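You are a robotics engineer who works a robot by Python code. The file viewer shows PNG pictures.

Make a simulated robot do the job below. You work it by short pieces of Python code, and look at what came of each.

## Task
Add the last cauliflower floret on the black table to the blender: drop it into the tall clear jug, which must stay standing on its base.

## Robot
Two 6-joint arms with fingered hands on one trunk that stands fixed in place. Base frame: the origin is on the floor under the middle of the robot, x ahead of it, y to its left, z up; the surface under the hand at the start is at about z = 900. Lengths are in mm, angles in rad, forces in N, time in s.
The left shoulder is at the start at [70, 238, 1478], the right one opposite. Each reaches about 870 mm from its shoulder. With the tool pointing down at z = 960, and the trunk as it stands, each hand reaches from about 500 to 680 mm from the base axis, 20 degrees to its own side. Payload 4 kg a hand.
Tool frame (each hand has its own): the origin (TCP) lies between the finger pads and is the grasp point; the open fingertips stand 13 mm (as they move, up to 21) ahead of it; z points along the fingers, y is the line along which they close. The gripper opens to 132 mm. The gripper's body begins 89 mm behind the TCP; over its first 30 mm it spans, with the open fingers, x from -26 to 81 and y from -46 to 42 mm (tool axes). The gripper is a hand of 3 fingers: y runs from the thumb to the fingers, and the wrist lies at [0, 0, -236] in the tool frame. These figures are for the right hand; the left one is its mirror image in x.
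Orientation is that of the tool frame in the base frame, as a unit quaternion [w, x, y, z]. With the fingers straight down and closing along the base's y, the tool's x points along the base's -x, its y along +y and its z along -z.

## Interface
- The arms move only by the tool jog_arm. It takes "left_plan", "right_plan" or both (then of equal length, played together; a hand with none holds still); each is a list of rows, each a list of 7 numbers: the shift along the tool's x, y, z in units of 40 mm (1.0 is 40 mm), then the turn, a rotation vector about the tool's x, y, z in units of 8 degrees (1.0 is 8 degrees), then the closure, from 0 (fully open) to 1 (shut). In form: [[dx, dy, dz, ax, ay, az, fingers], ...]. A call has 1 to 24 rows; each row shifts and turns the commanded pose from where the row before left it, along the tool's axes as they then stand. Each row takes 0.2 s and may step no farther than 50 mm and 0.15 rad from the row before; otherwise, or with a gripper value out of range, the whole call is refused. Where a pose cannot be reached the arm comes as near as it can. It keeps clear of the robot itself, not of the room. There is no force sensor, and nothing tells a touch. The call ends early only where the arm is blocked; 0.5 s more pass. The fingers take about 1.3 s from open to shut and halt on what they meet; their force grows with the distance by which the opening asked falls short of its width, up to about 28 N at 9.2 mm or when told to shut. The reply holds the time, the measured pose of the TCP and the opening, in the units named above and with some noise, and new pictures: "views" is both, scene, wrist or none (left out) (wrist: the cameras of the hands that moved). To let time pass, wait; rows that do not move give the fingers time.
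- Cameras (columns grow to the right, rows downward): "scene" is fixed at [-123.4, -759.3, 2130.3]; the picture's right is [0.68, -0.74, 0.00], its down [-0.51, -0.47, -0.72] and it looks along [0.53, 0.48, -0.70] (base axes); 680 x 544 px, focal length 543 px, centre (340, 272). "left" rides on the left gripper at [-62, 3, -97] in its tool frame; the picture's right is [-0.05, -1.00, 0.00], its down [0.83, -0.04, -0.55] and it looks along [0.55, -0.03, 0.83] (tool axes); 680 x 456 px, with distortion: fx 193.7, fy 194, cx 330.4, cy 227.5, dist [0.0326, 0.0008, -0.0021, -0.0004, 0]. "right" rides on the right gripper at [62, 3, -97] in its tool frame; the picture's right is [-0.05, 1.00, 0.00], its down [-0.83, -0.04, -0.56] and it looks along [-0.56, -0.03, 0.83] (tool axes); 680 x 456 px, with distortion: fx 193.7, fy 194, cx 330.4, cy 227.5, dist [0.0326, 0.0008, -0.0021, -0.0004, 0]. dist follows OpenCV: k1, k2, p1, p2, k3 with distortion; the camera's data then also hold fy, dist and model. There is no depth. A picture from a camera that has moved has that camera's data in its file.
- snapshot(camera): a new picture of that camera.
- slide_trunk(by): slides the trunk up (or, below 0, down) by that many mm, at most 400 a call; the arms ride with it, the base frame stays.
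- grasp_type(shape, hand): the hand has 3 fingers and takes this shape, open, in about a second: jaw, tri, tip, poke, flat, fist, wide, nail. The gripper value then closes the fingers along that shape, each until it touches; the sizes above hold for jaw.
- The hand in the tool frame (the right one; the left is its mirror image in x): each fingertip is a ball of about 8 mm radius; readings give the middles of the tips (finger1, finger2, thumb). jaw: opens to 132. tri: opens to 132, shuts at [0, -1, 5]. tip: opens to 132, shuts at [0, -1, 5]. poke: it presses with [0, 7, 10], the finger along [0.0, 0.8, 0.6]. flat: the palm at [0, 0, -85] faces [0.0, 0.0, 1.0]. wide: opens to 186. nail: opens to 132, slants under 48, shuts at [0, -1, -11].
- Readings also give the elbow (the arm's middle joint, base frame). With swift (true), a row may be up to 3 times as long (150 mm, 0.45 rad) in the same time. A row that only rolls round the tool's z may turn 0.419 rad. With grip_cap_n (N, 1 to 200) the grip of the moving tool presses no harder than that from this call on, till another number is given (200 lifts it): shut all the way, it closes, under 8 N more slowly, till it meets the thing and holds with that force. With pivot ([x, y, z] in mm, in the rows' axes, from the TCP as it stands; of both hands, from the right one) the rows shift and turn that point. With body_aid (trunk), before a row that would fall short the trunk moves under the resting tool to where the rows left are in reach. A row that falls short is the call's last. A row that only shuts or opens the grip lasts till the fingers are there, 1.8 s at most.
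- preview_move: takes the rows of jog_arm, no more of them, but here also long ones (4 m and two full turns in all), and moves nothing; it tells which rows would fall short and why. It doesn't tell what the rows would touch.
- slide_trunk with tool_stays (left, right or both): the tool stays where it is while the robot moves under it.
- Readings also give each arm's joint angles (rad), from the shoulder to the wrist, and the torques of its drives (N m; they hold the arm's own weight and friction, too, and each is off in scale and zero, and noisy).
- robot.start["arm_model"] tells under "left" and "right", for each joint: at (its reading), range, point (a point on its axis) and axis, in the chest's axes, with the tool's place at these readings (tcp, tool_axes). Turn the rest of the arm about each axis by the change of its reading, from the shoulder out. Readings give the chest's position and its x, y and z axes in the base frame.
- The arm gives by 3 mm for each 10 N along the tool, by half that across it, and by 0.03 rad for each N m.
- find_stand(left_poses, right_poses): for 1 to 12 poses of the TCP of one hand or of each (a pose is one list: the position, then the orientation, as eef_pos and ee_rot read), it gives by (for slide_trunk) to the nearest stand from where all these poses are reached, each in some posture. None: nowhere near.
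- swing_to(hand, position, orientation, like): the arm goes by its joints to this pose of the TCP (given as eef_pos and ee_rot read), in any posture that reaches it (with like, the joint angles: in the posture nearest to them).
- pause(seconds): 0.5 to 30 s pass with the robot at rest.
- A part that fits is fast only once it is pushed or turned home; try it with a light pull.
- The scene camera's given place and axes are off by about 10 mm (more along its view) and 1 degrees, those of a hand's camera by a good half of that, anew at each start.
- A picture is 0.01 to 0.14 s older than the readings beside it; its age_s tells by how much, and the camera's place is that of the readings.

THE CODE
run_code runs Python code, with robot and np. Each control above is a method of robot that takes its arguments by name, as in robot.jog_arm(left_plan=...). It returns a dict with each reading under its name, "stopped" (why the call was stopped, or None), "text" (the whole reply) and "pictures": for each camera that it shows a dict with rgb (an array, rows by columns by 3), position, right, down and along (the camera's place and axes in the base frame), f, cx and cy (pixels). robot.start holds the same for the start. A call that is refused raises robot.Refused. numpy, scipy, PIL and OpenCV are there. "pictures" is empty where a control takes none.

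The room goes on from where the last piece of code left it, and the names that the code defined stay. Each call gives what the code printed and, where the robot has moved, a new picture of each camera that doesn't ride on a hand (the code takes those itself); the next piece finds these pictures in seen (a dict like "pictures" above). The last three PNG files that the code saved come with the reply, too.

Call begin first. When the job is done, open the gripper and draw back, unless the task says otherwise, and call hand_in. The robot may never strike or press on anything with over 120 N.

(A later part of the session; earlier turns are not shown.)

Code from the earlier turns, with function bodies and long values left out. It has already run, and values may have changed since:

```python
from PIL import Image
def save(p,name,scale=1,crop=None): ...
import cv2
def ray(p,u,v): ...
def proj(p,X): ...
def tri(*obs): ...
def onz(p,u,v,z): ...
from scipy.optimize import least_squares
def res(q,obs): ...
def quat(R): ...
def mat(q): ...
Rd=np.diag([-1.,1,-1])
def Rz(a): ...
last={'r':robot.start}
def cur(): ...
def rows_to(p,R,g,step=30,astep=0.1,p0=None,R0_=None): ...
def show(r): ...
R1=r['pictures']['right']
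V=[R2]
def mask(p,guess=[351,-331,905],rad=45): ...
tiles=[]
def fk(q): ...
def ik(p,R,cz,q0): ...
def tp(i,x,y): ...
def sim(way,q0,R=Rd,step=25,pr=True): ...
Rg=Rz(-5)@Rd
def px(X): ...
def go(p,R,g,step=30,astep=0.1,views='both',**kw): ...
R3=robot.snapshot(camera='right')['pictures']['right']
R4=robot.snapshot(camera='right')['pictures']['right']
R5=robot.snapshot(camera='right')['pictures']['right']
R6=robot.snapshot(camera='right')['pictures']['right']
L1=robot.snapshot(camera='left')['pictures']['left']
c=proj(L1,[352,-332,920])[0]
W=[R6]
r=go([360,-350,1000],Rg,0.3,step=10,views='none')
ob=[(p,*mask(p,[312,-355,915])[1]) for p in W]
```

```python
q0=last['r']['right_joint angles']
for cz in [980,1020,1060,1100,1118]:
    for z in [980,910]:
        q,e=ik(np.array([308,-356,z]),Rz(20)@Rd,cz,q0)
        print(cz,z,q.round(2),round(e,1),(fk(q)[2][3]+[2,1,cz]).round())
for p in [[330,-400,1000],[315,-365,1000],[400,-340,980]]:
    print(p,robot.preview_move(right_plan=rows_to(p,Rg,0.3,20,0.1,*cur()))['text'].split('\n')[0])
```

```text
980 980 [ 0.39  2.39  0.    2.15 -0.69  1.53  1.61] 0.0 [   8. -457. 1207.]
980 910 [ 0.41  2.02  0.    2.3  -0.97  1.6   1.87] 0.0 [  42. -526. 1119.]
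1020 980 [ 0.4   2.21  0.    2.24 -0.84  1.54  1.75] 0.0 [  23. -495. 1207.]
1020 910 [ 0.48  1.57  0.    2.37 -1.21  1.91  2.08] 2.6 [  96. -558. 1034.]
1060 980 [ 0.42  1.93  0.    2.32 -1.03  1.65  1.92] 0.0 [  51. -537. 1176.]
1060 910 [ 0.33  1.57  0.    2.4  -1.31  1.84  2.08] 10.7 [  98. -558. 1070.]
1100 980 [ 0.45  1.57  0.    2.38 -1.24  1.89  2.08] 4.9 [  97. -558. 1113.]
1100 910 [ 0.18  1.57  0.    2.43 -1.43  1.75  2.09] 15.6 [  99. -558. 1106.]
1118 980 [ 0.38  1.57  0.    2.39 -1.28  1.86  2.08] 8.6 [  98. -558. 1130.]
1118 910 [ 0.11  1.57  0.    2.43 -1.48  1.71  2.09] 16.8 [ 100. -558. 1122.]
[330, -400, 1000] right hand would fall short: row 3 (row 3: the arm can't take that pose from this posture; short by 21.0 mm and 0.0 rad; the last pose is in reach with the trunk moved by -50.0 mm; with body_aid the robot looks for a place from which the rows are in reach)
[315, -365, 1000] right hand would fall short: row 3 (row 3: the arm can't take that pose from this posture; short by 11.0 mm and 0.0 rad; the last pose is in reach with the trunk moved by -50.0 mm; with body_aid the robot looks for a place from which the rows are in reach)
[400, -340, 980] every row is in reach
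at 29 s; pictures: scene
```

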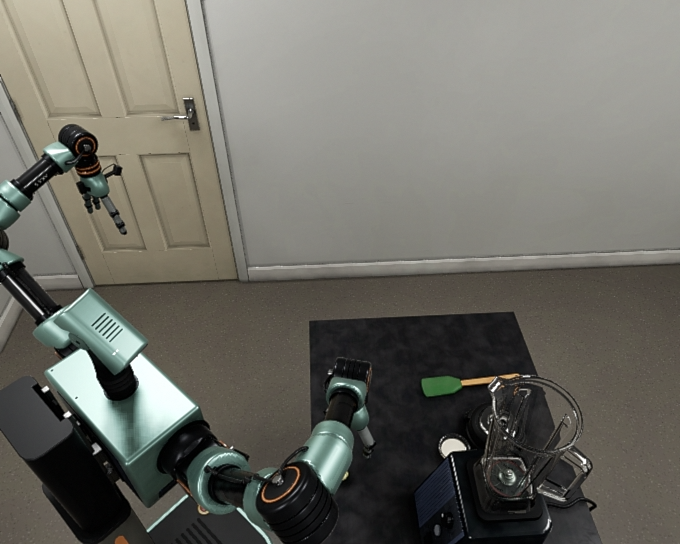

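```python
r=go([410,-330,985],Rg,0.3,step=15,views='none')
W.append(robot.snapshot(camera='right')['pictures']['right'])
r=go([400,-350,1130],Rg,0.3,step=25,views='none')
r=robot.slide_trunk(by=-170); last['r']=r; show(r)
W.append(robot.snapshot(camera='right')['pictures']['right'])
ob=[(p,*mask(p,[312,-355,910])[1]) for p in W];print([o[1:] for o in ob],tri(*ob))
def tiles(ob,name,h=55,s=5):
    T=[]
    for p,u,v in ob:
        u=int(u);v=int(v)
        T.append(np.array(Image.fromarray(p['rgb']).crop((u-h,v-h,u+h,v+h)).resize((2*h*s,2*h*s),Image.LANCZOS)))
    while len(T)%3: T.append(T[0]*0)
    Image.fromarray(np.vstack([np.hstack(T[i:i+3]) for i in range(0,len(T),3)])).save(name)
tiles(ob,'t.png',55,4)
save(W[-1],'w.png',2)
```

```text
Traceback (most recent call last):
  File "code18", line 2, in <module>
    r=go([410,-330,985],Rg,0.3,step=15,views='none')
  File "code12", line 7, in go
    if 'every row is in reach' not in t: raise RuntimeError(t)
                                         ^^^^^^^^^^^^^^^^^^^^^
RuntimeError: right hand would fall short: row 4 (row 4: joint 2 at its end (1 is at the shoulder); short by 8.0 mm and 0.0 rad; the last pose is in reach with the trunk moved by 50.0 mm; with body_aid the robot looks for a place from which the rows are in reach)
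right fingertips at the last pose, as now bent (base frame): [[402.0, -276.0, 979.0], [426.0, -278.0, 979.0], [404.0, -386.0, 981.0]]
at 29 s; pictures: scene
```

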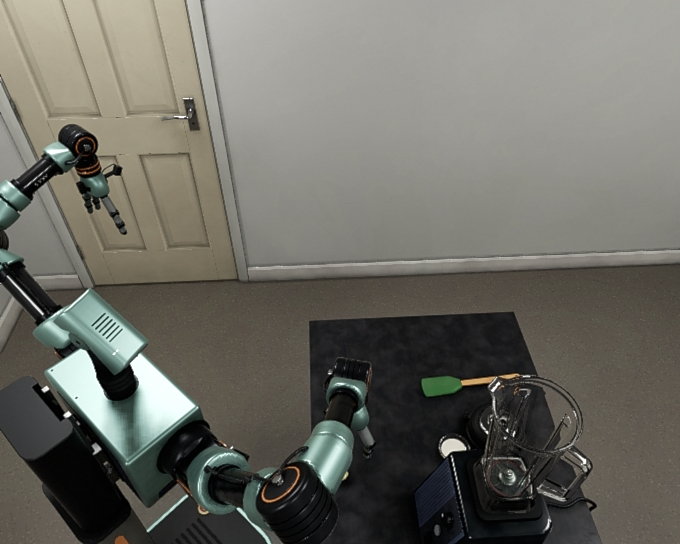

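```python
r=go([410,-352,985],Rg,0.3,step=15,views='none')
W.append(robot.snapshot(camera='right')['pictures']['right'])
r=go([355,-360,1040],Rg,0.3,step=20,views='none')
r=go([330,-380,1150],Rg,0.3,step=25,views='none')
r=robot.slide_trunk(by=-170); last['r']=r; show(r)
W.append(robot.snapshot(camera='right')['pictures']['right'])
ob=[(p,*mask(p,[312,-355,910])[1]) for p in W];print([o[1:] for o in ob],tri(*ob))
def tiles(ob,name,h=55,s=5):
    T=[]
    for p,u,v in ob:
        u=int(u);v=int(v)
        T.append(np.array(Image.fromarray(p['rgb']).crop((u-h,v-h,u+h,v+h)).resize((2*h*s,2*h*s),Image.LANCZOS)))
    while len(T)%3: T.append(T[0]*0)
    Image.fromarray(np.vstack([np.hstack(T[i:i+3]) for i in range(0,len(T),3)])).save(name)
tiles(ob,'t.png',55,4)
save(W[-1],'w.png',2)
```

```text
stopped None pos [409.3, -351.8, 984.0] rot [0.003, 0.042, 0.999, -0.001] w 91.1 elbow [136.8, -433.3, 1366.2] 
 q [-0.143, 2.487, 0.0, 2.096, -0.784, 1.023, 2.023] tau [5.57, 6.89, -0.12, -5.16, 0.0, 0.14, 0.11] chest [2.9, 1.0, 1119.3] tips [[12.2, 54.1, 5.3], [-12.0, 54.3, 6.5], [-0.5, -55.1, 4.2]]
stopped None pos [354.5, -361.3, 1040.2] rot [0.0, 0.044, 0.999, -0.003] w 91.1 elbow [66.2, -476.1, 1334.3] 
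 q [0.168, 2.3, 0.0, 2.182, -0.864, 1.33, 2.115] tau [3.21, 9.49, -0.28, -5.21, 0.18, 0.13, -0.03] chest [1.7, 1.1, 1118.8] tips [[12.2, 54.1, 5.3], [-12.0, 54.3, 6.5], [-0.5, -55.1, 4.2]]
stopped None pos [330.9, -379.2, 1150.4] rot [-0.001, 0.043, 0.999, 0.003] w 91.1 elbow [18.2, -444.7, 1362.8] 
 q [0.326, 2.443, 0.0, 1.977, -0.649, 1.576, 1.915] tau [1.88, 8.09, -0.19, -5.69, -0.02, -0.1, 0.09] chest [2.1, 1.4, 1118.8] tips [[12.2, 54.1, 5.3], [-12.0, 54.3, 6.5], [-0.5, -55.1, 4.2]]
stopped None pos [330.3, -379.8, 980.9] rot [-0.001, 0.044, 0.999, 0.003] w 91.1 elbow [20.5, -443.7, 1191.6] 
 q [0.326, 2.443, 0.0, 1.977, -0.649, 1.578, 1.915] tau [2.43, 7.42, -0.21, -5.84, -0.04, -0.11, 0.08] chest [1.5, 0.3, 948.2] tips [[12.2, 54.1, 5.3], [-12.0, 54.3, 6.5], [-0.5, -55.1, 4.2]]
[(np.float64(278.7477447925209), np.float64(148.69263572248647)), (np.float64(293.78692352597784), np.float64(137.13572679509633)), (np.float64(316.6252909231963), np.float64(116.15128006206362)), (np.float64(304.78792469162516), np.float64(31.64985933780567)), (np.float64(357.33231039017977), np.float64(155.5458132398071))] (array([ 312. , -354.9,  906.3]), [1.7, 1.0, 0.5, 2.0, 2.2])
at 36 s; pictures: scene, t.png, w.png
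```

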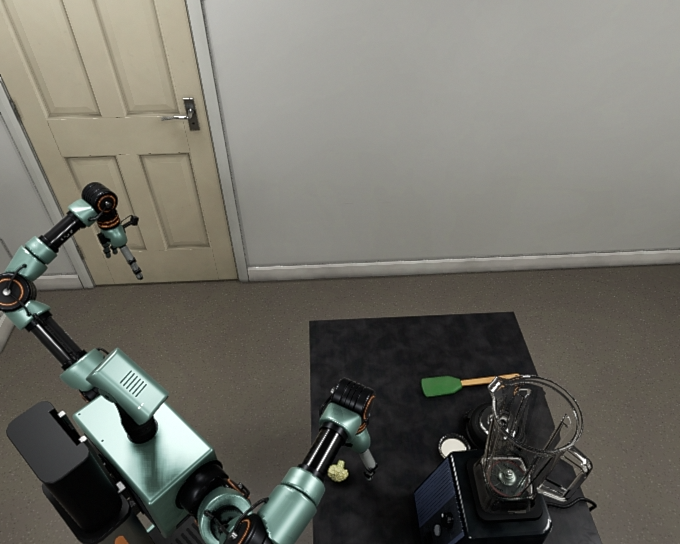

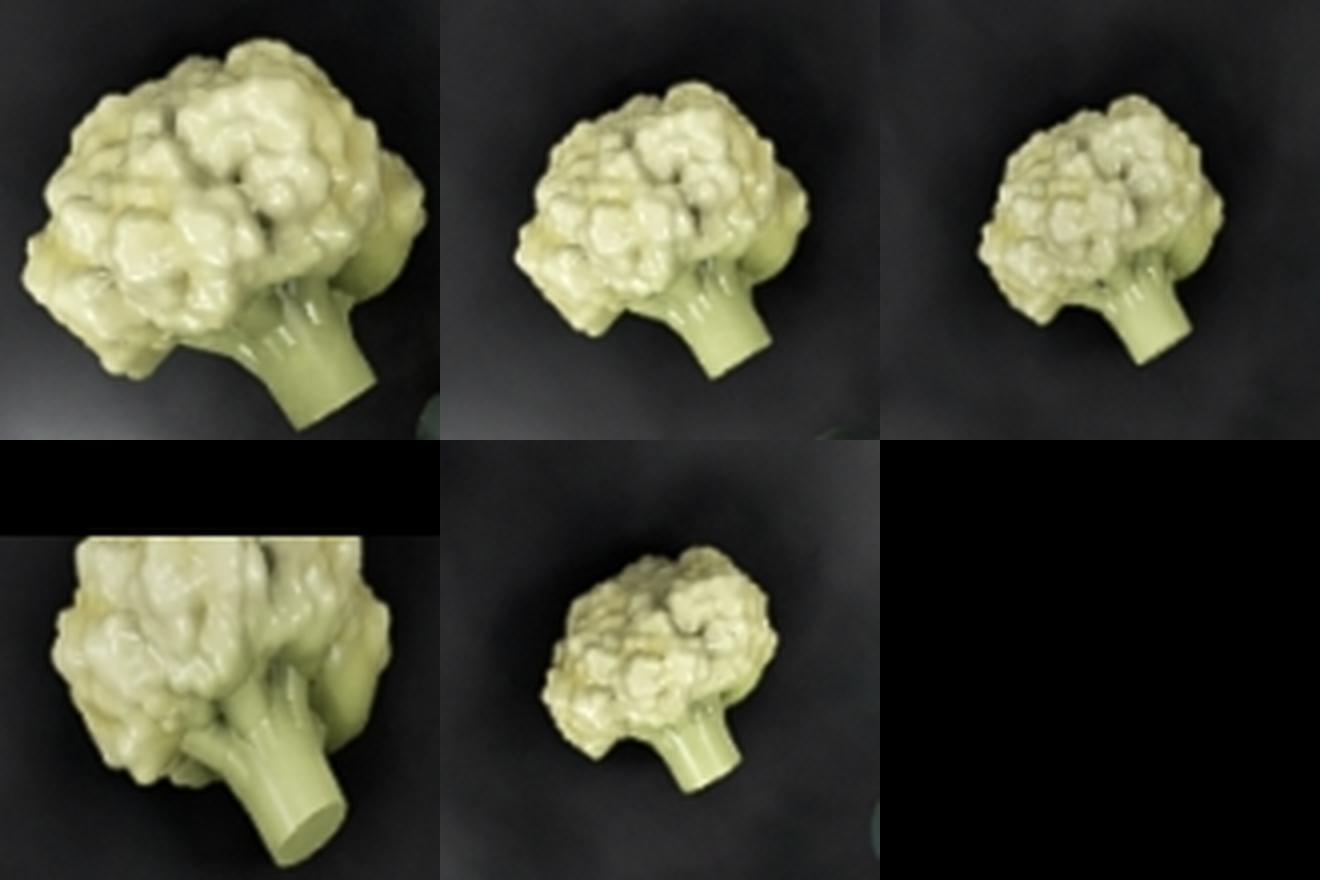

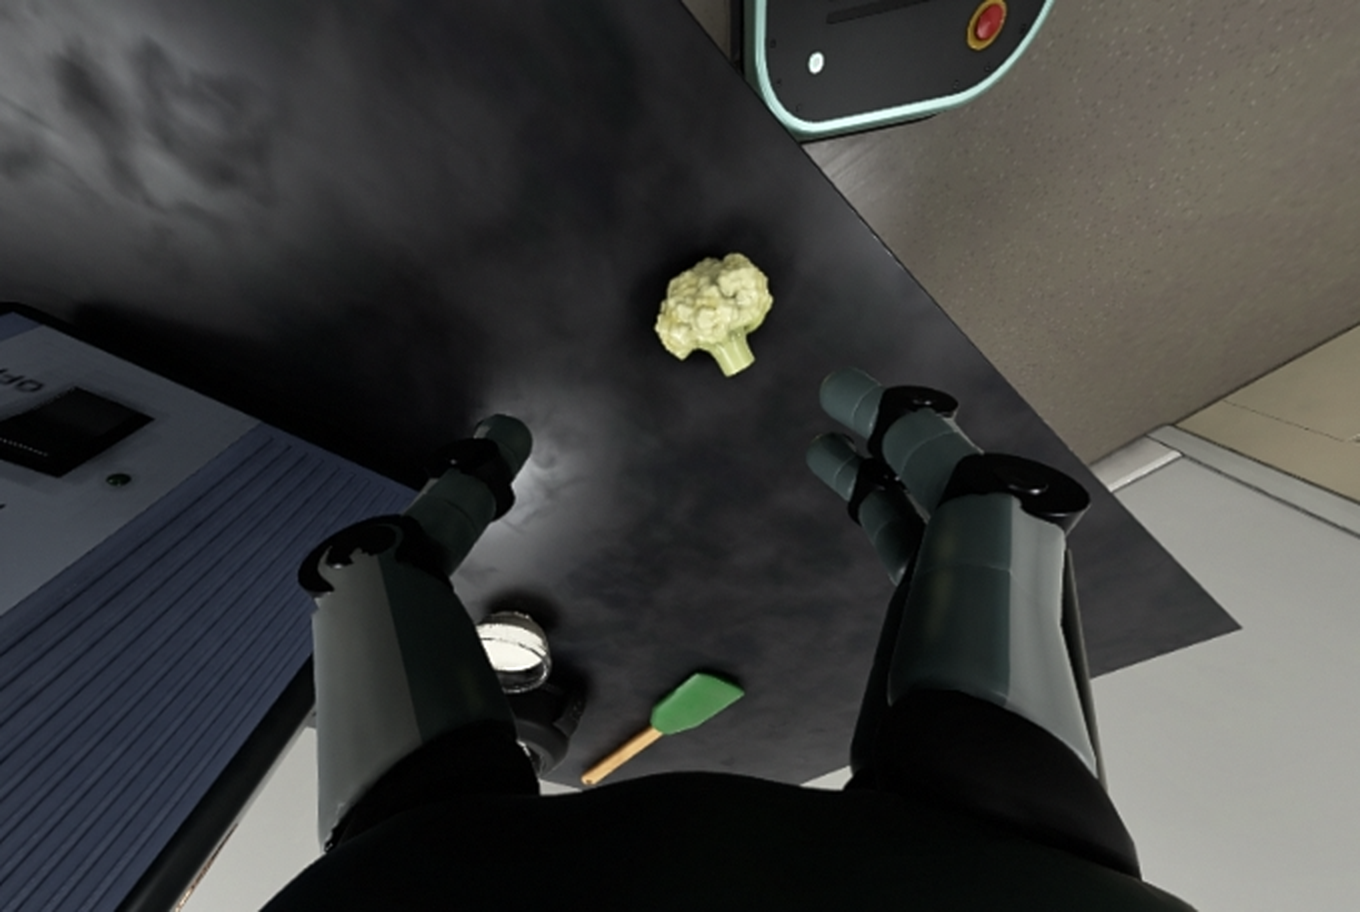

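```python
def tq(i,x,y):
    p,u,v=ob[i]; return (p,int(u)-55+(x%440)/4-0.375,int(v)-55+(y%440)/4-0.375)
print('stemL',tri(tq(0,300,430),tq(1,713,378),tq(2,1141,364),tq(3,284,866),tq(4,688,793)))
print('stemR',tri(tq(0,376,381),tq(1,772,341),tq(2,1191,331),tq(3,346,805),tq(4,742,762)))
print('dimple',tri(tq(0,237,180),tq(1,680,179),tq(2,1126,176),tq(4,701,630)))
print('leftbump',tri(tq(0,24,275),tq(1,515,258),tq(2,979,254),tq(3,53,655),tq(4,543,697)))
print('rightbump',tri(tq(0,426,210),tq(1,808,210),tq(2,1223,212),tq(3,390,635)))
print('topbump',tri(tq(0,268,40),tq(1,697,83),tq(2,1133,96),tq(4,705,547)))
print('lowleft',tri(tq(0,133,378),tq(1,595,336),tq(2,1042,324),tq(3,145,784),tq(4,597,758)))
# table edge
def edgepts(p):
    g=cv2.GaussianBlur(p['rgb'].astype(np.float32),(0,0),0.8); g=g[...,0]
    out=[]
    for t in np.linspace(-0.02,0.25,14):
        X=np.array([300,-281,893])+t*np.array([310,307,0])
        u,v=proj(p,X)[0]; v=int(round(v))
        if not(5<v<190 and 30<u<640): continue
        seg=g[v,int(u)-22:int(u)+22]; d=np.diff(seg); k=d.argmax()
        if d[k]>5: out.append((int(u)-22+k+0.5,v))
    return out
E=[(p,edgepts(p)) for p in V+W+[R3,R4,R1]]
def rs(q):
    o=[]
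    for p,pts in E:
        for u,v in pts:
            a,d=ray(p,u,v);X=a+d*(q[2]-a[2])/d[2]
            o.append(X[0]*np.cos(q[0])+X[1]*np.sin(q[0])-q[1])
    return o
f=least_squares(rs,[-0.78,412,893],loss='soft_l1');print(f.x,len(f.fun),np.median(np.abs(f.fun)))
```

```text
stemL (array([ 339.1, -350.7,  913.3]), [0.8, 1.0, 1.1, 1.3, 1.2])
stemR (array([ 333.5, -338.6,  913.3]), [1.0, 0.5, 1.5, 0.5, 1.1])
dimple (array([ 303.3, -348. ,  924.7]), [0.2, 0.2, 1.1, 0.9])
leftbump (array([ 312.1, -379.5,  918.4]), [1.2, 0.8, 1.5, 0.5, 1.0])
rightbump (array([ 313.6, -329. ,  900.9]), [0.3, 0.2, 1.0, 0.8])
topbump (array([ 291.6, -344.5,  909.4]), [0.5, 0.2, 1.4, 0.8])
lowleft (array([ 326.8, -370.2,  918. ]), [1.0, 0.5, 1.2, 0.8, 1.2])
[-7.89609801e-01  4.09407103e+02  8.90941672e+02] 149 0.5207818162073181
at 36 s; pictures: none, as the robot has not moved
```

```python
Rg2=Rz(24)@Rd
r=go([309,-356,975],Rg2,0.4,step=10,astep=0.08,views='none')
r=go([309,-356,945],Rg2,0.4,step=8,views='both')
R7=robot.snapshot(camera='right')['pictures']['right']
def overlay(p,name,pts=None):
    im=np.array(Image.fromarray(p['rgb']).crop((200,100,480,320)).resize((1120,880),Image.LANCZOS))
    if pts is not None:
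        for u,v in proj(p,pts): cv2.circle(im,(int((u-200+.5)*4),int((v-100+.5)*4)),5,(255,0,0),-1)
    Image.fromarray(im).save(name)
T=np.array([[12,30,5],[-12,30,5],[0,-31,4],[12,22,5],[-12,22,5],[0,-23,4]])
overlay(R7,'r.png',np.array([309,-356,915])+T@Rg2.T)
```

```text
stopped None pos [309.1, -355.3, 973.9] rot [-0.001, -0.211, 0.977, 0.001] w 80.3 elbow [1.4, -437.3, 1196.6] 
 q [0.389, 2.477, 0.0, 2.082, -0.607, 1.548, 1.452] tau [1.28, 7.24, -0.02, -6.04, 0.13, -0.07, -0.02] chest [1.4, 0.3, 948.2] tips [[12.1, 47.4, 5.5], [-12.5, 47.0, 5.8], [0.3, -48.5, 4.0]]
stopped None pos [308.6, -356.7, 944.6] rot [0.0, -0.207, 0.978, -0.002] w 80.3 elbow [7.6, -458.5, 1171.8] 
 q [0.396, 2.377, 0.0, 2.161, -0.7, 1.522, 1.55] tau [1.6, 8.09, -0.26, -6.06, 0.09, -0.07, -0.02] chest [1.6, 0.1, 948.2] tips [[12.1, 47.4, 5.5], [-12.5, 47.0, 5.8], [0.3, -48.5, 4.0]]
at 39 s; pictures: scene, r.png
```

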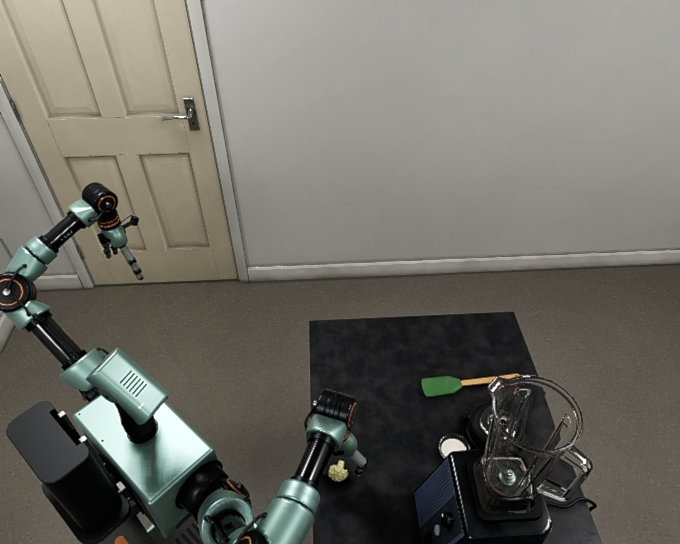

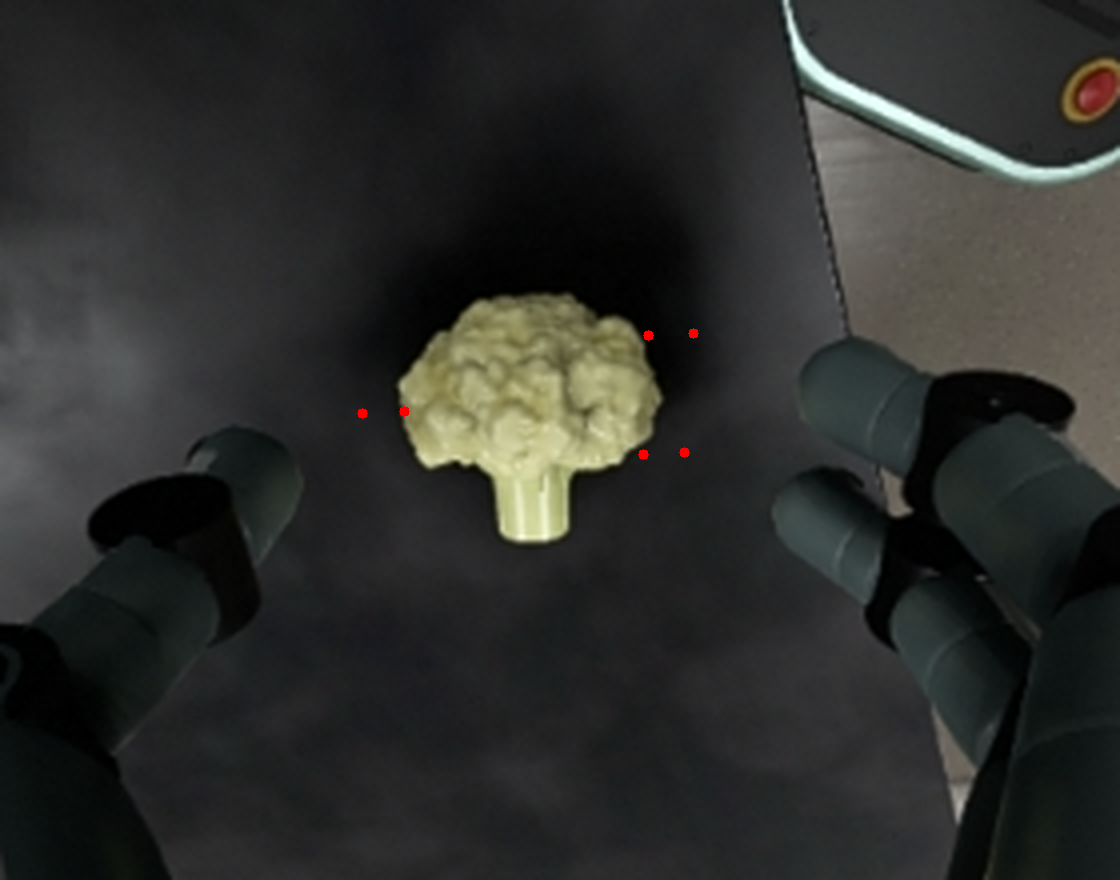

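```python
r=go([308.5,-356.5,914],Rg2,0.4,step=8,views='none')
for g in [0.58,0.64,0.69,0.74]:
    r=robot.jog_arm(right_plan=[[0,0,0,0,0,0,g]],views='none',grip_cap_n=6); last['r']=r
    print(g,round(132*(1-g),1),r['right_gripper_width'],r['right_fingertips'])
r=robot.pause(seconds=1); last['r']=r; print(r['right_gripper_width'],r['right_fingertips'])
R8=robot.snapshot(camera='right')['pictures']['right']
overlay(R8,'r.png')
```

```text
stopped None pos [309.4, -357.3, 915.7] rot [0.001, -0.207, 0.978, -0.002] w 80.3 elbow [21.4, -491.4, 1142.6] 
 q [0.401, 2.239, 0.0, 2.231, -0.813, 1.531, 1.656] tau [2.07, 8.85, -0.13, -5.25, 0.14, 0.09, 0.03] chest [1.7, -0.0, 948.2] tips [[12.1, 47.4, 5.5], [-12.5, 47.0, 5.8], [0.3, -48.5, 4.0]]
0.58 55.4 55.7 [[12.7, 36.1, 5.2], [-11.6, 35.4, 4.8], [-0.3, -36.5, 3.8]]
0.64 47.5 48.0 [[12.4, 31.8, 5.6], [-12.2, 32.2, 4.9], [-0.3, -33.1, 3.9]]
0.69 40.9 40.3 [[12.3, 26.0, 5.0], [-12.0, 28.9, 5.6], [0.3, -27.9, 3.8]]
0.74 34.3 37.9 [[12.3, 26.0, 5.0], [-12.0, 28.9, 5.6], [0.3, -27.9, 3.8]]
38.0 [[12.3, 26.0, 5.0], [-12.0, 28.9, 5.6], [0.3, -27.9, 3.8]]
at 45 s; pictures: scene, r.png
```

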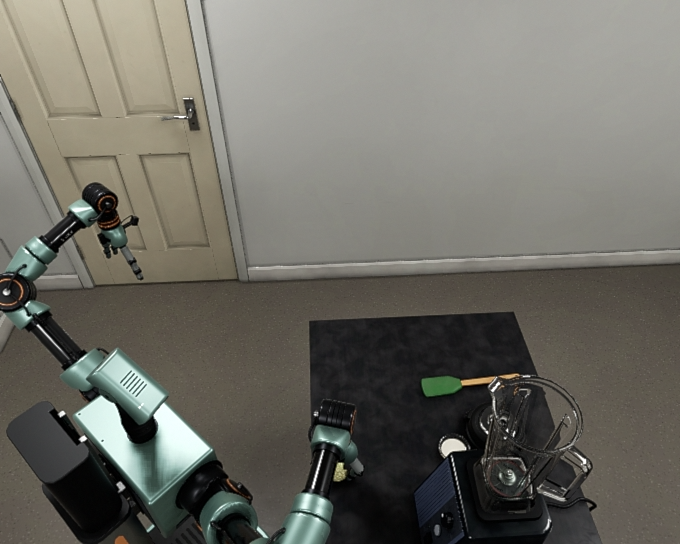

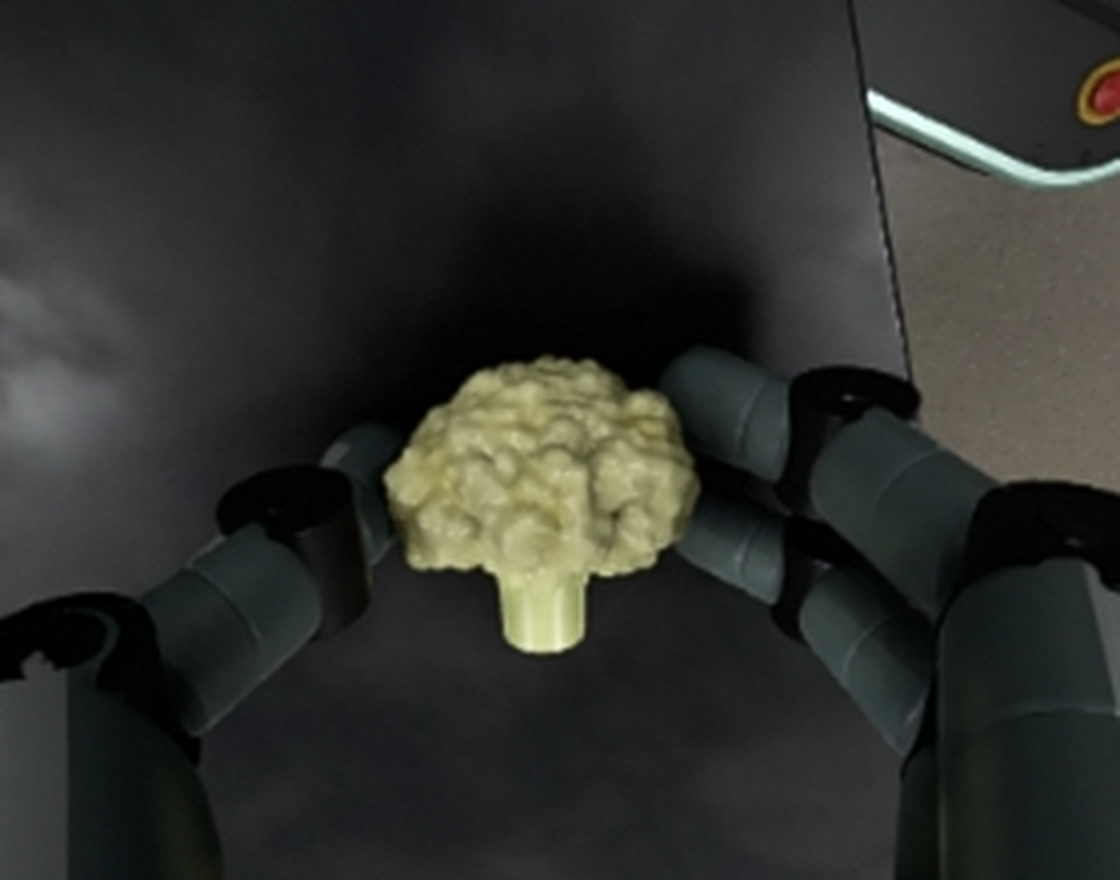

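```python
G=0.74
r=robot.pause(seconds=1.5); last['r']=r; print(r['right_gripper_width'],r['right_fingertips'])
r=robot.jog_arm(right_plan=[[0,0,-0.125,0,0,0,G]]*3,views='none'); last['r']=r; show(r)
A=robot.snapshot(camera='right')['pictures']['right']
r=robot.pause(seconds=3); last['r']=r; print(r['right_gripper_width'],r['right_fingertips'])
B=robot.snapshot(camera='right')['pictures']['right']
overlay(B,'r.png')
def cen(p):
    im=p['rgb'].astype(int)[170:290,270:400]
    m=((im[...,1]>90)&(im[...,1]-im[...,2]>20)&(im[...,0]>im[...,1]-25))
    ys,xs=np.nonzero(m);return len(xs),round(xs.mean()+270,1),round(ys.mean()+170,1)
print(cen(R8),cen(A),cen(B))
```

```text
38.0 [[12.3, 26.0, 5.0], [-12.0, 28.9, 5.6], [0.3, -27.9, 3.8]]
stopped None pos [308.0, -357.7, 929.4] rot [0.0, -0.208, 0.978, -0.001] w 38.0 elbow [13.0, -477.1, 1154.8] 
 q [0.403, 2.297, 0.0, 2.196, -0.759, 1.531, 1.607] tau [1.61, 7.66, -0.17, -5.6, 0.1, 0.0, 0.01] chest [1.5, 0.4, 948.2] tips [[12.3, 26.0, 5.0], [-12.0, 28.9, 5.6], [0.3, -27.9, 3.8]]
37.9 [[12.3, 26.0, 5.0], [-12.0, 28.9, 5.6], [-0.2, -26.8, 4.1]]
(3542, np.float64(334.9), np.float64(222.3)) (3612, np.float64(335.1), np.float64(222.0)) (3615, np.float64(336.2), np.float64(222.0))
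at 50 s; pictures: scene, r.png
```

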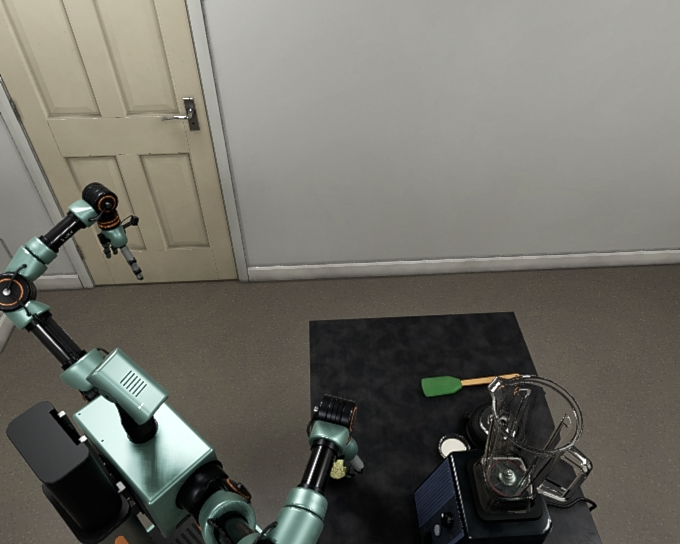

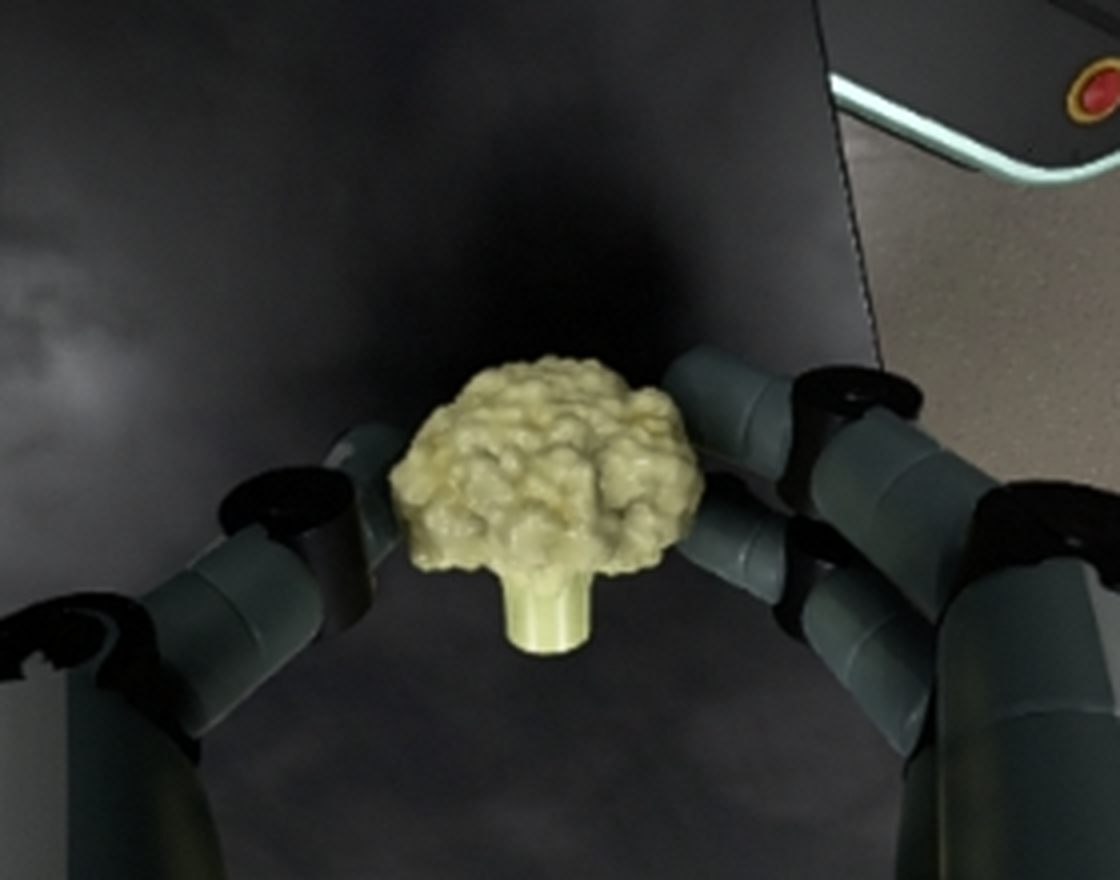

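```python
r=go([325,-365,955],Rg2,G,step=6,views='none')
print(cen(robot.snapshot(camera='right')['pictures']['right']))
r=robot.slide_trunk(by=260); last['r']=r; show(r)
C=robot.snapshot(camera='right')['pictures']['right'];print(cen(C))
r=robot.slide_trunk(by=260); last['r']=r; show(r)
C2=robot.snapshot(camera='right')['pictures']['right'];print(cen(C2))
save(C2,'r.png',2)
q=sim([[*r['right_eef_pos'],r['chest position'][2]],[380,-480,1460,r['chest position'][2]],[437,-676,1440,r['chest position'][2]],[437,-676,1360,r['chest position'][2]]],r['right_joint angles'],R=Rg2,step=40)
```

```text
stopped None pos [327.6, -363.9, 955.7] rot [0.0, -0.208, 0.978, -0.001] w 37.9 elbow [18.0, -450.2, 1191.1] 
 q [0.333, 2.426, 0.0, 2.077, -0.668, 1.51, 1.478] tau [2.42, 6.99, -0.32, -6.54, -0.02, 0.17, -0.03] chest [1.6, 0.5, 948.2] tips [[12.3, 26.0, 5.0], [-12.0, 28.9, 5.6], [-0.2, -26.8, 4.1]]
(3569, np.float64(336.1), np.float64(222.0))
stopped None pos [325.9, -363.2, 1216.0] rot [0.0, -0.208, 0.978, -0.001] w 37.9 elbow [18.9, -451.0, 1447.1] 
 q [0.333, 2.429, 0.0, 2.072, -0.667, 1.513, 1.473] tau [2.26, 8.14, -0.14, -6.4, 0.16, 0.12, 0.0] chest [1.6, 0.9, 1208.3] tips [[12.3, 26.0, 5.0], [-12.0, 28.9, 5.6], [-0.2, -26.8, 4.1]]
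(3404, np.float64(335.1), np.float64(222.1))
stopped None pos [326.5, -364.9, 1474.8] rot [0.0, -0.208, 0.978, -0.001] w 37.9 elbow [20.8, -448.6, 1708.1] 
 q [0.332, 2.429, 0.0, 2.073, -0.667, 1.51, 1.473] tau [2.43, 8.19, -0.1, -6.5, 0.17, 0.16, -0.02] chest [1.5, -0.9, 1468.3] tips [[12.3, 26.0, 5.0], [-12.0, 28.9, 5.6], [-0.2, -26.8, 4.1]]
(2925, np.float64(332.5), np.float64(222.8))
[ 344. -403. 1470. 1468.] [ 0.29  2.3   0.    1.98 -0.8   1.58  1.45] err 0.0 dq 0.13 [  37. -476. 1681.]
[ 362. -442. 1465. 1468.] [ 0.25  2.22  0.    1.87 -0.89  1.63  1.39] err 0.0 dq 0.11 [  52. -493. 1663.]
[ 380. -480. 1460. 1468.] [ 0.18  2.18  0.    1.74 -0.95  1.65  1.29] err 0.0 dq 0.13 [  67. -500. 1654.]
[ 391. -519. 1456. 1468.] [ 0.12  2.15  0.    1.62 -0.99  1.67  1.19] err 0.0 dq 0.13 [  78. -506. 1645.]
[ 403. -558. 1452. 1468.] [ 0.04  2.14  0.    1.47 -1.    1.66  1.07] err 0.0 dq 0.15 [  93. -506. 1643.]
[ 414. -598. 1448. 1468.] [-0.08  2.16  0.    1.3  -0.98  1.64  0.92] err 0.0 dq 0.17 [ 114. -503. 1645.]
[ 426. -637. 1444. 1468.] [-0.24  2.2   0.    1.09 -0.91  1.63  0.76] err 0.0 dq 0.21 [ 144. -496. 1644.]
[ 437. -676. 1440. 1468.] [-0.46  2.24  0.    0.8  -0.78  1.64  0.58] err 0.0 dq 0.28 [ 186. -488. 1634.]
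[ 437. -676. 1400. 1468.] [-0.43  2.18  0.    0.92 -0.84  1.55  0.63] err 0.0 dq 0.12 [ 174. -500. 1623.]
[ 437. -676. 1360. 1468.] [-0.43  2.12  0.    1.   -0.89  1.47  0.67] err 0.0 dq 0.08 [ 167. -510. 1609.]
at 59 s; pictures: scene, r.png
```

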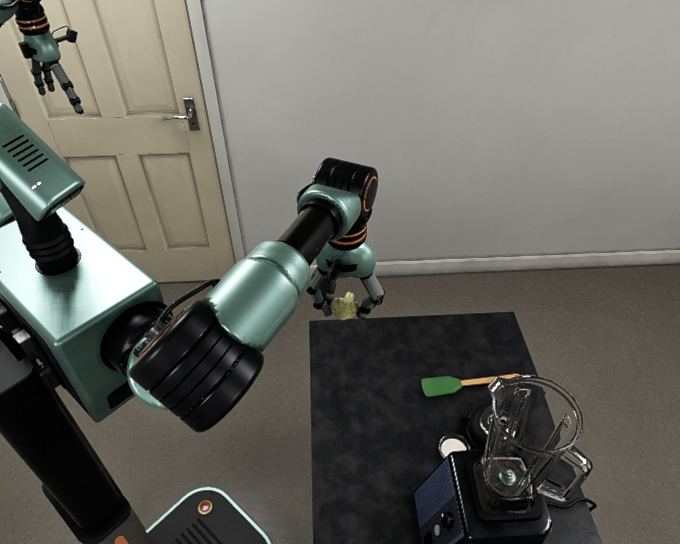

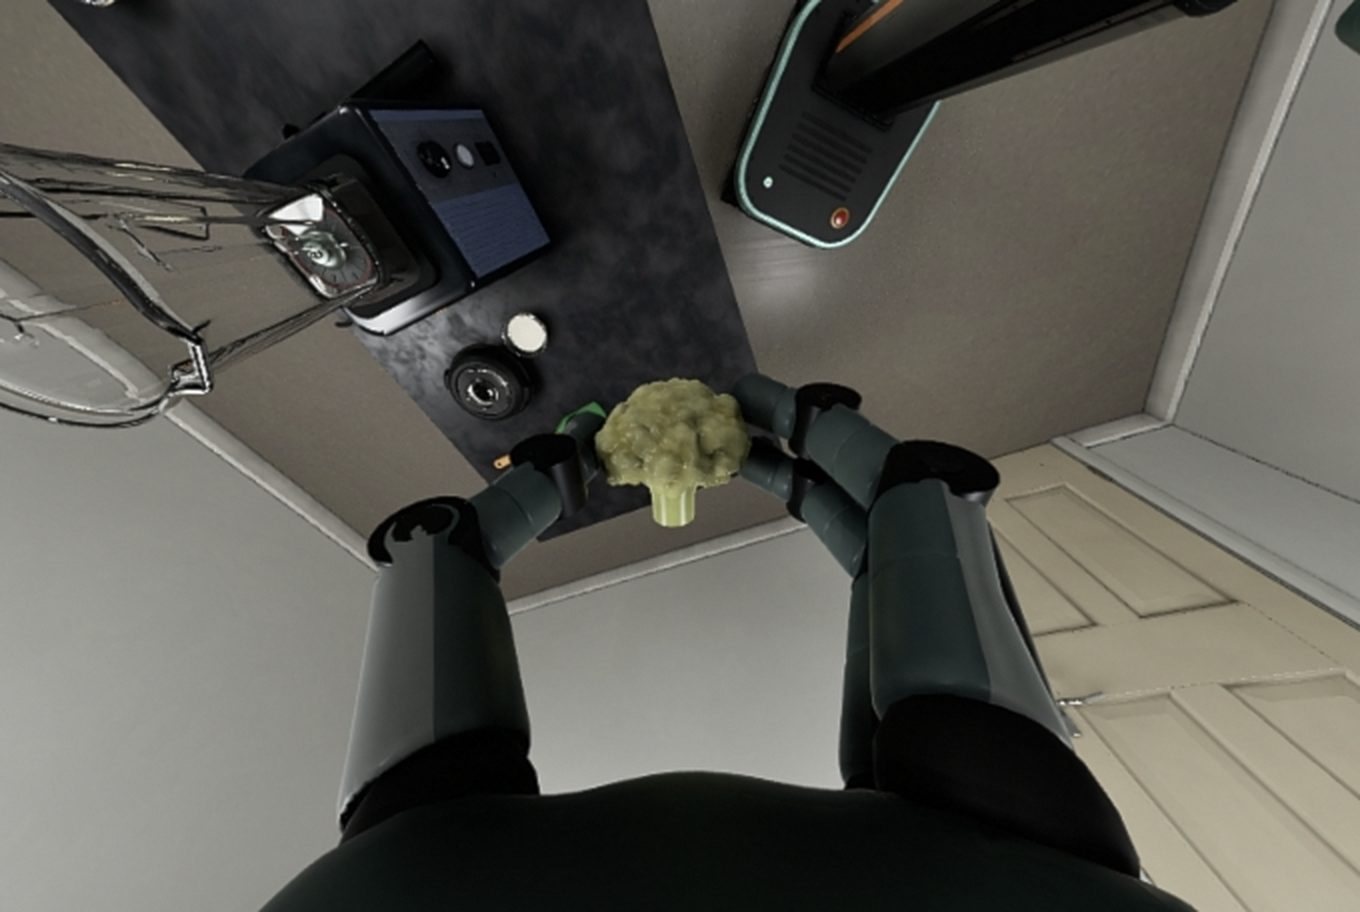

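```python
r=go([437,-676,1440],Rg2,G,step=16,views='both')
D=robot.snapshot(camera='right')['pictures']['right']
th=np.linspace(0,2*np.pi,36,endpoint=False)
def rimpts(c=(436.6,-676,1359),rad=70): return np.c_[c[0]+rad*np.cos(th),c[1]+rad*np.sin(th),np.full(36,c[2])]
def ov(p,name,pts,s=2):
    im=np.array(Image.fromarray(p['rgb']).resize((p['rgb'].shape[1]*s,p['rgb'].shape[0]*s),Image.LANCZOS))
    for u,v in proj(p,pts): cv2.circle(im,(int((u+.5)*s),int((v+.5)*s)),2,(255,0,0),-1)
    Image.fromarray(im).save(name)
ov(D,'r.png',np.vstack([rimpts(),[[436.6,-676,1359]]]))
```

```text
stopped None pos [436.0, -676.4, 1438.0] rot [0.0, -0.207, 0.978, 0.003] w 37.7 elbow [185.1, -486.9, 1634.6] 
 q [-0.449, 2.236, 0.0, 0.81, -0.787, 1.642, 0.579] tau [6.47, 14.78, 0.11, -5.91, 0.12, 0.06, -0.02] chest [1.7, -0.3, 1467.5] tips [[12.3, 26.0, 5.0], [-12.0, 28.9, 5.6], [-0.2, -26.8, 4.1]]
at 64 s; pictures: scene, r.png
```

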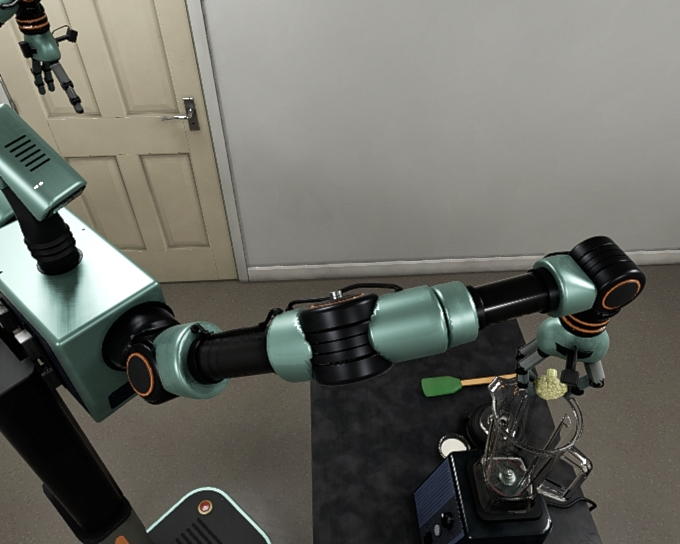

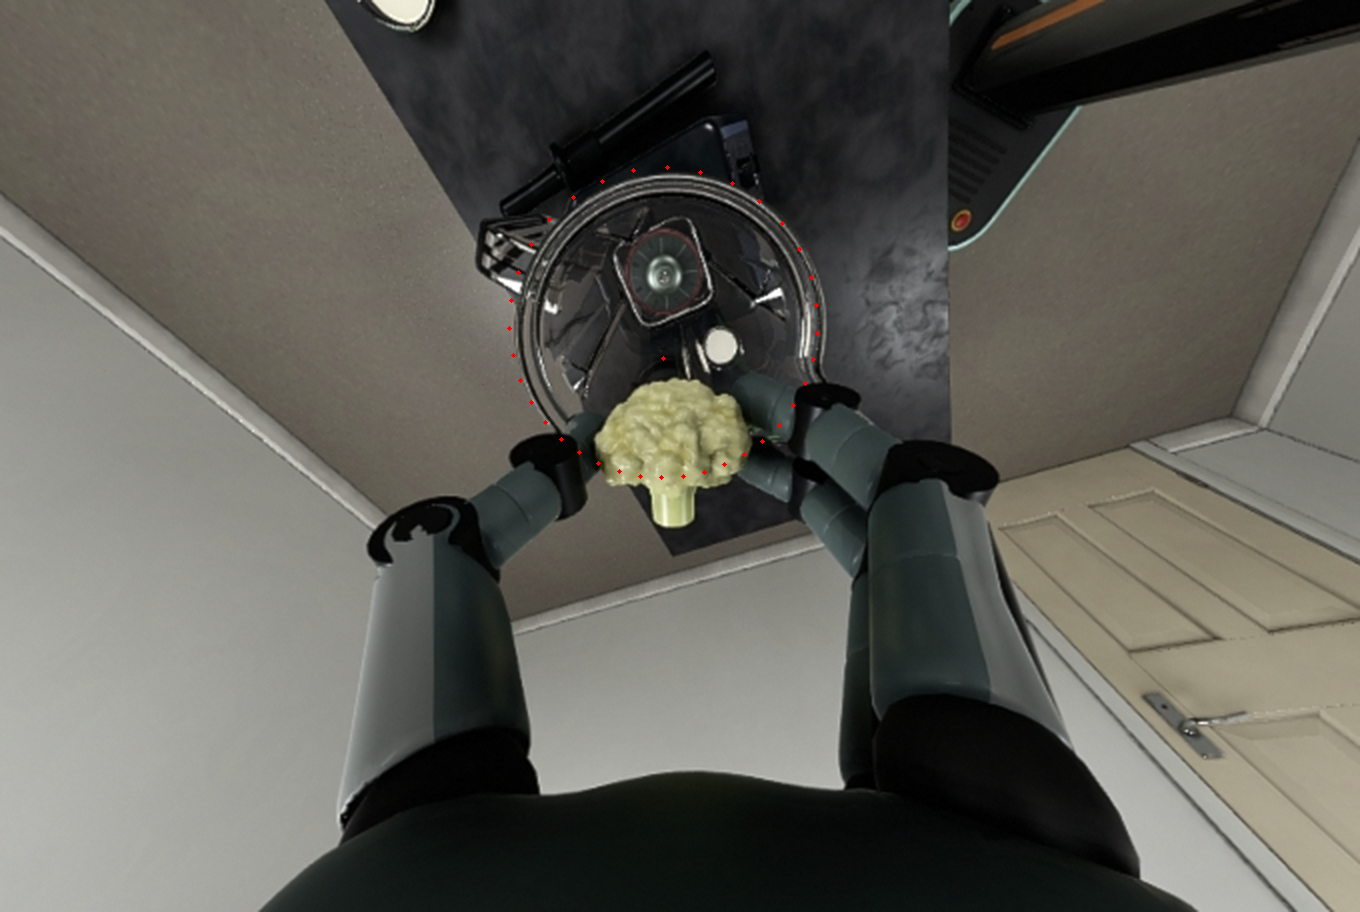

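```python
r=go([437.5,-673,1368],Rg2,G,step=8,views='both')
D2=robot.snapshot(camera='right')['pictures']['right']
ov(D2,'r.png',np.vstack([rimpts((437.5,-673,1359)),[[437.5,-673,1359]]]))
save(r['pictures']['scene'],'s.png',4,(440,300,660,544))
```

```text
stopped None pos [438.6, -672.3, 1368.3] rot [0.0, -0.207, 0.978, 0.003] w 37.7 elbow [166.6, -507.2, 1612.3] 
 q [-0.412, 2.129, 0.0, 1.007, -0.89, 1.494, 0.682] tau [6.13, 15.82, -0.15, -5.03, 0.04, 0.03, 0.05] chest [2.1, -0.4, 1467.5] tips [[12.3, 26.0, 5.0], [-12.0, 28.9, 5.6], [-0.2, -26.8, 4.1]]
at 67 s; pictures: scene, r.png, s.png
```

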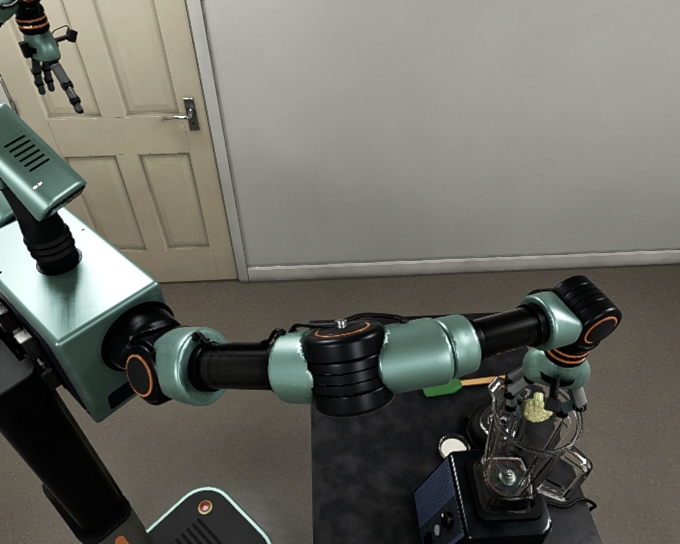

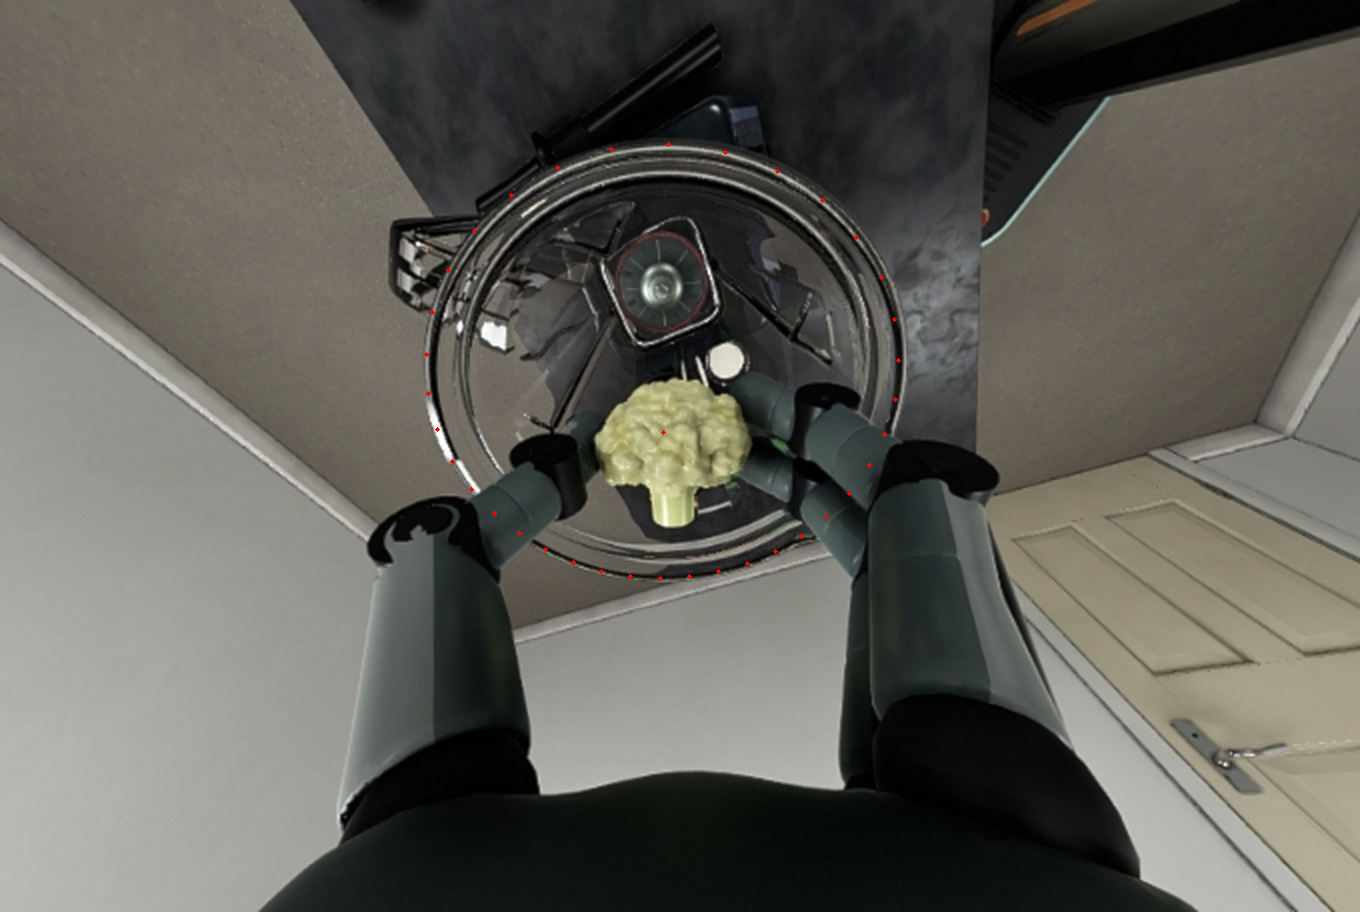

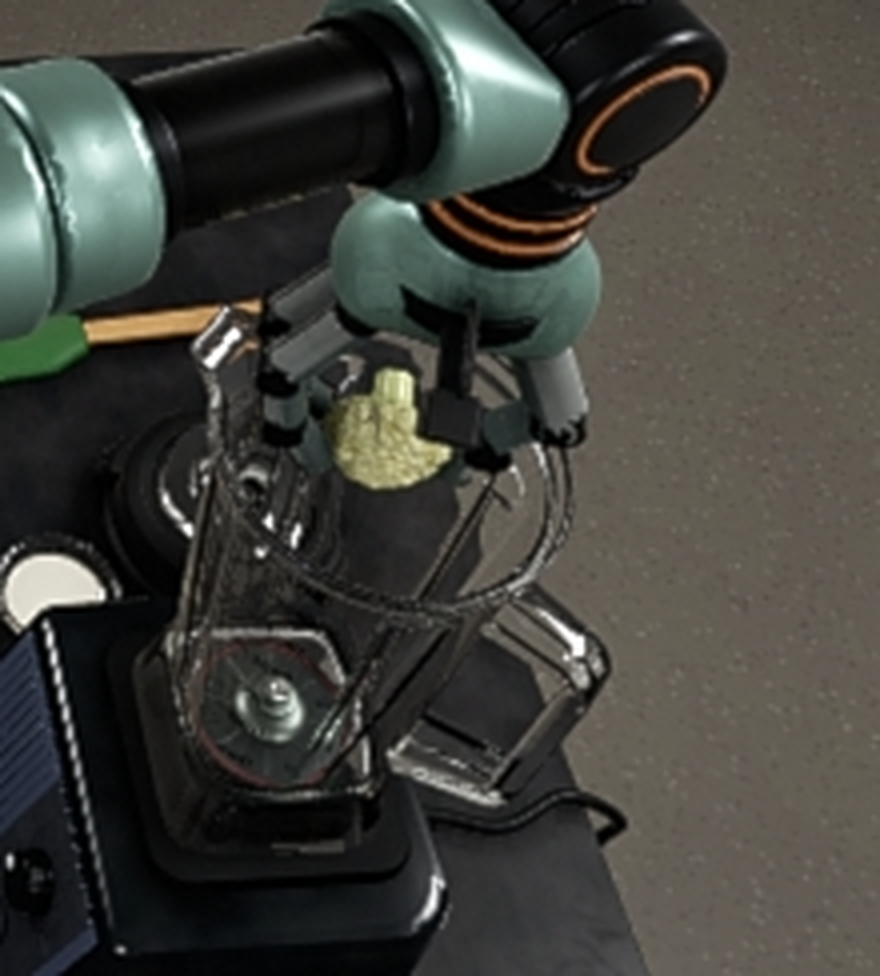

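```python
r=robot.jog_arm(right_plan=[[0,0,0,0,0,0,0.52]],views='none'); last['r']=r
r=robot.pause(seconds=1.5); last['r']=r; show(r)
D3=robot.snapshot(camera='right')['pictures']['right']
save(D3,'r.png',2)
```

```text
stopped None pos [438.5, -672.3, 1368.5] rot [0.0, -0.207, 0.978, 0.003] w 62.5 elbow [166.6, -507.2, 1612.3] 
 q [-0.412, 2.129, 0.0, 1.007, -0.89, 1.494, 0.682] tau [6.71, 14.73, -0.1, -5.13, 0.03, 0.03, 0.02] chest [2.0, -0.3, 1467.5] tips [[11.6, 39.8, 5.5], [-11.5, 39.1, 5.6], [0.3, -39.4, 4.4]]
at 70 s; pictures: scene, r.png
```

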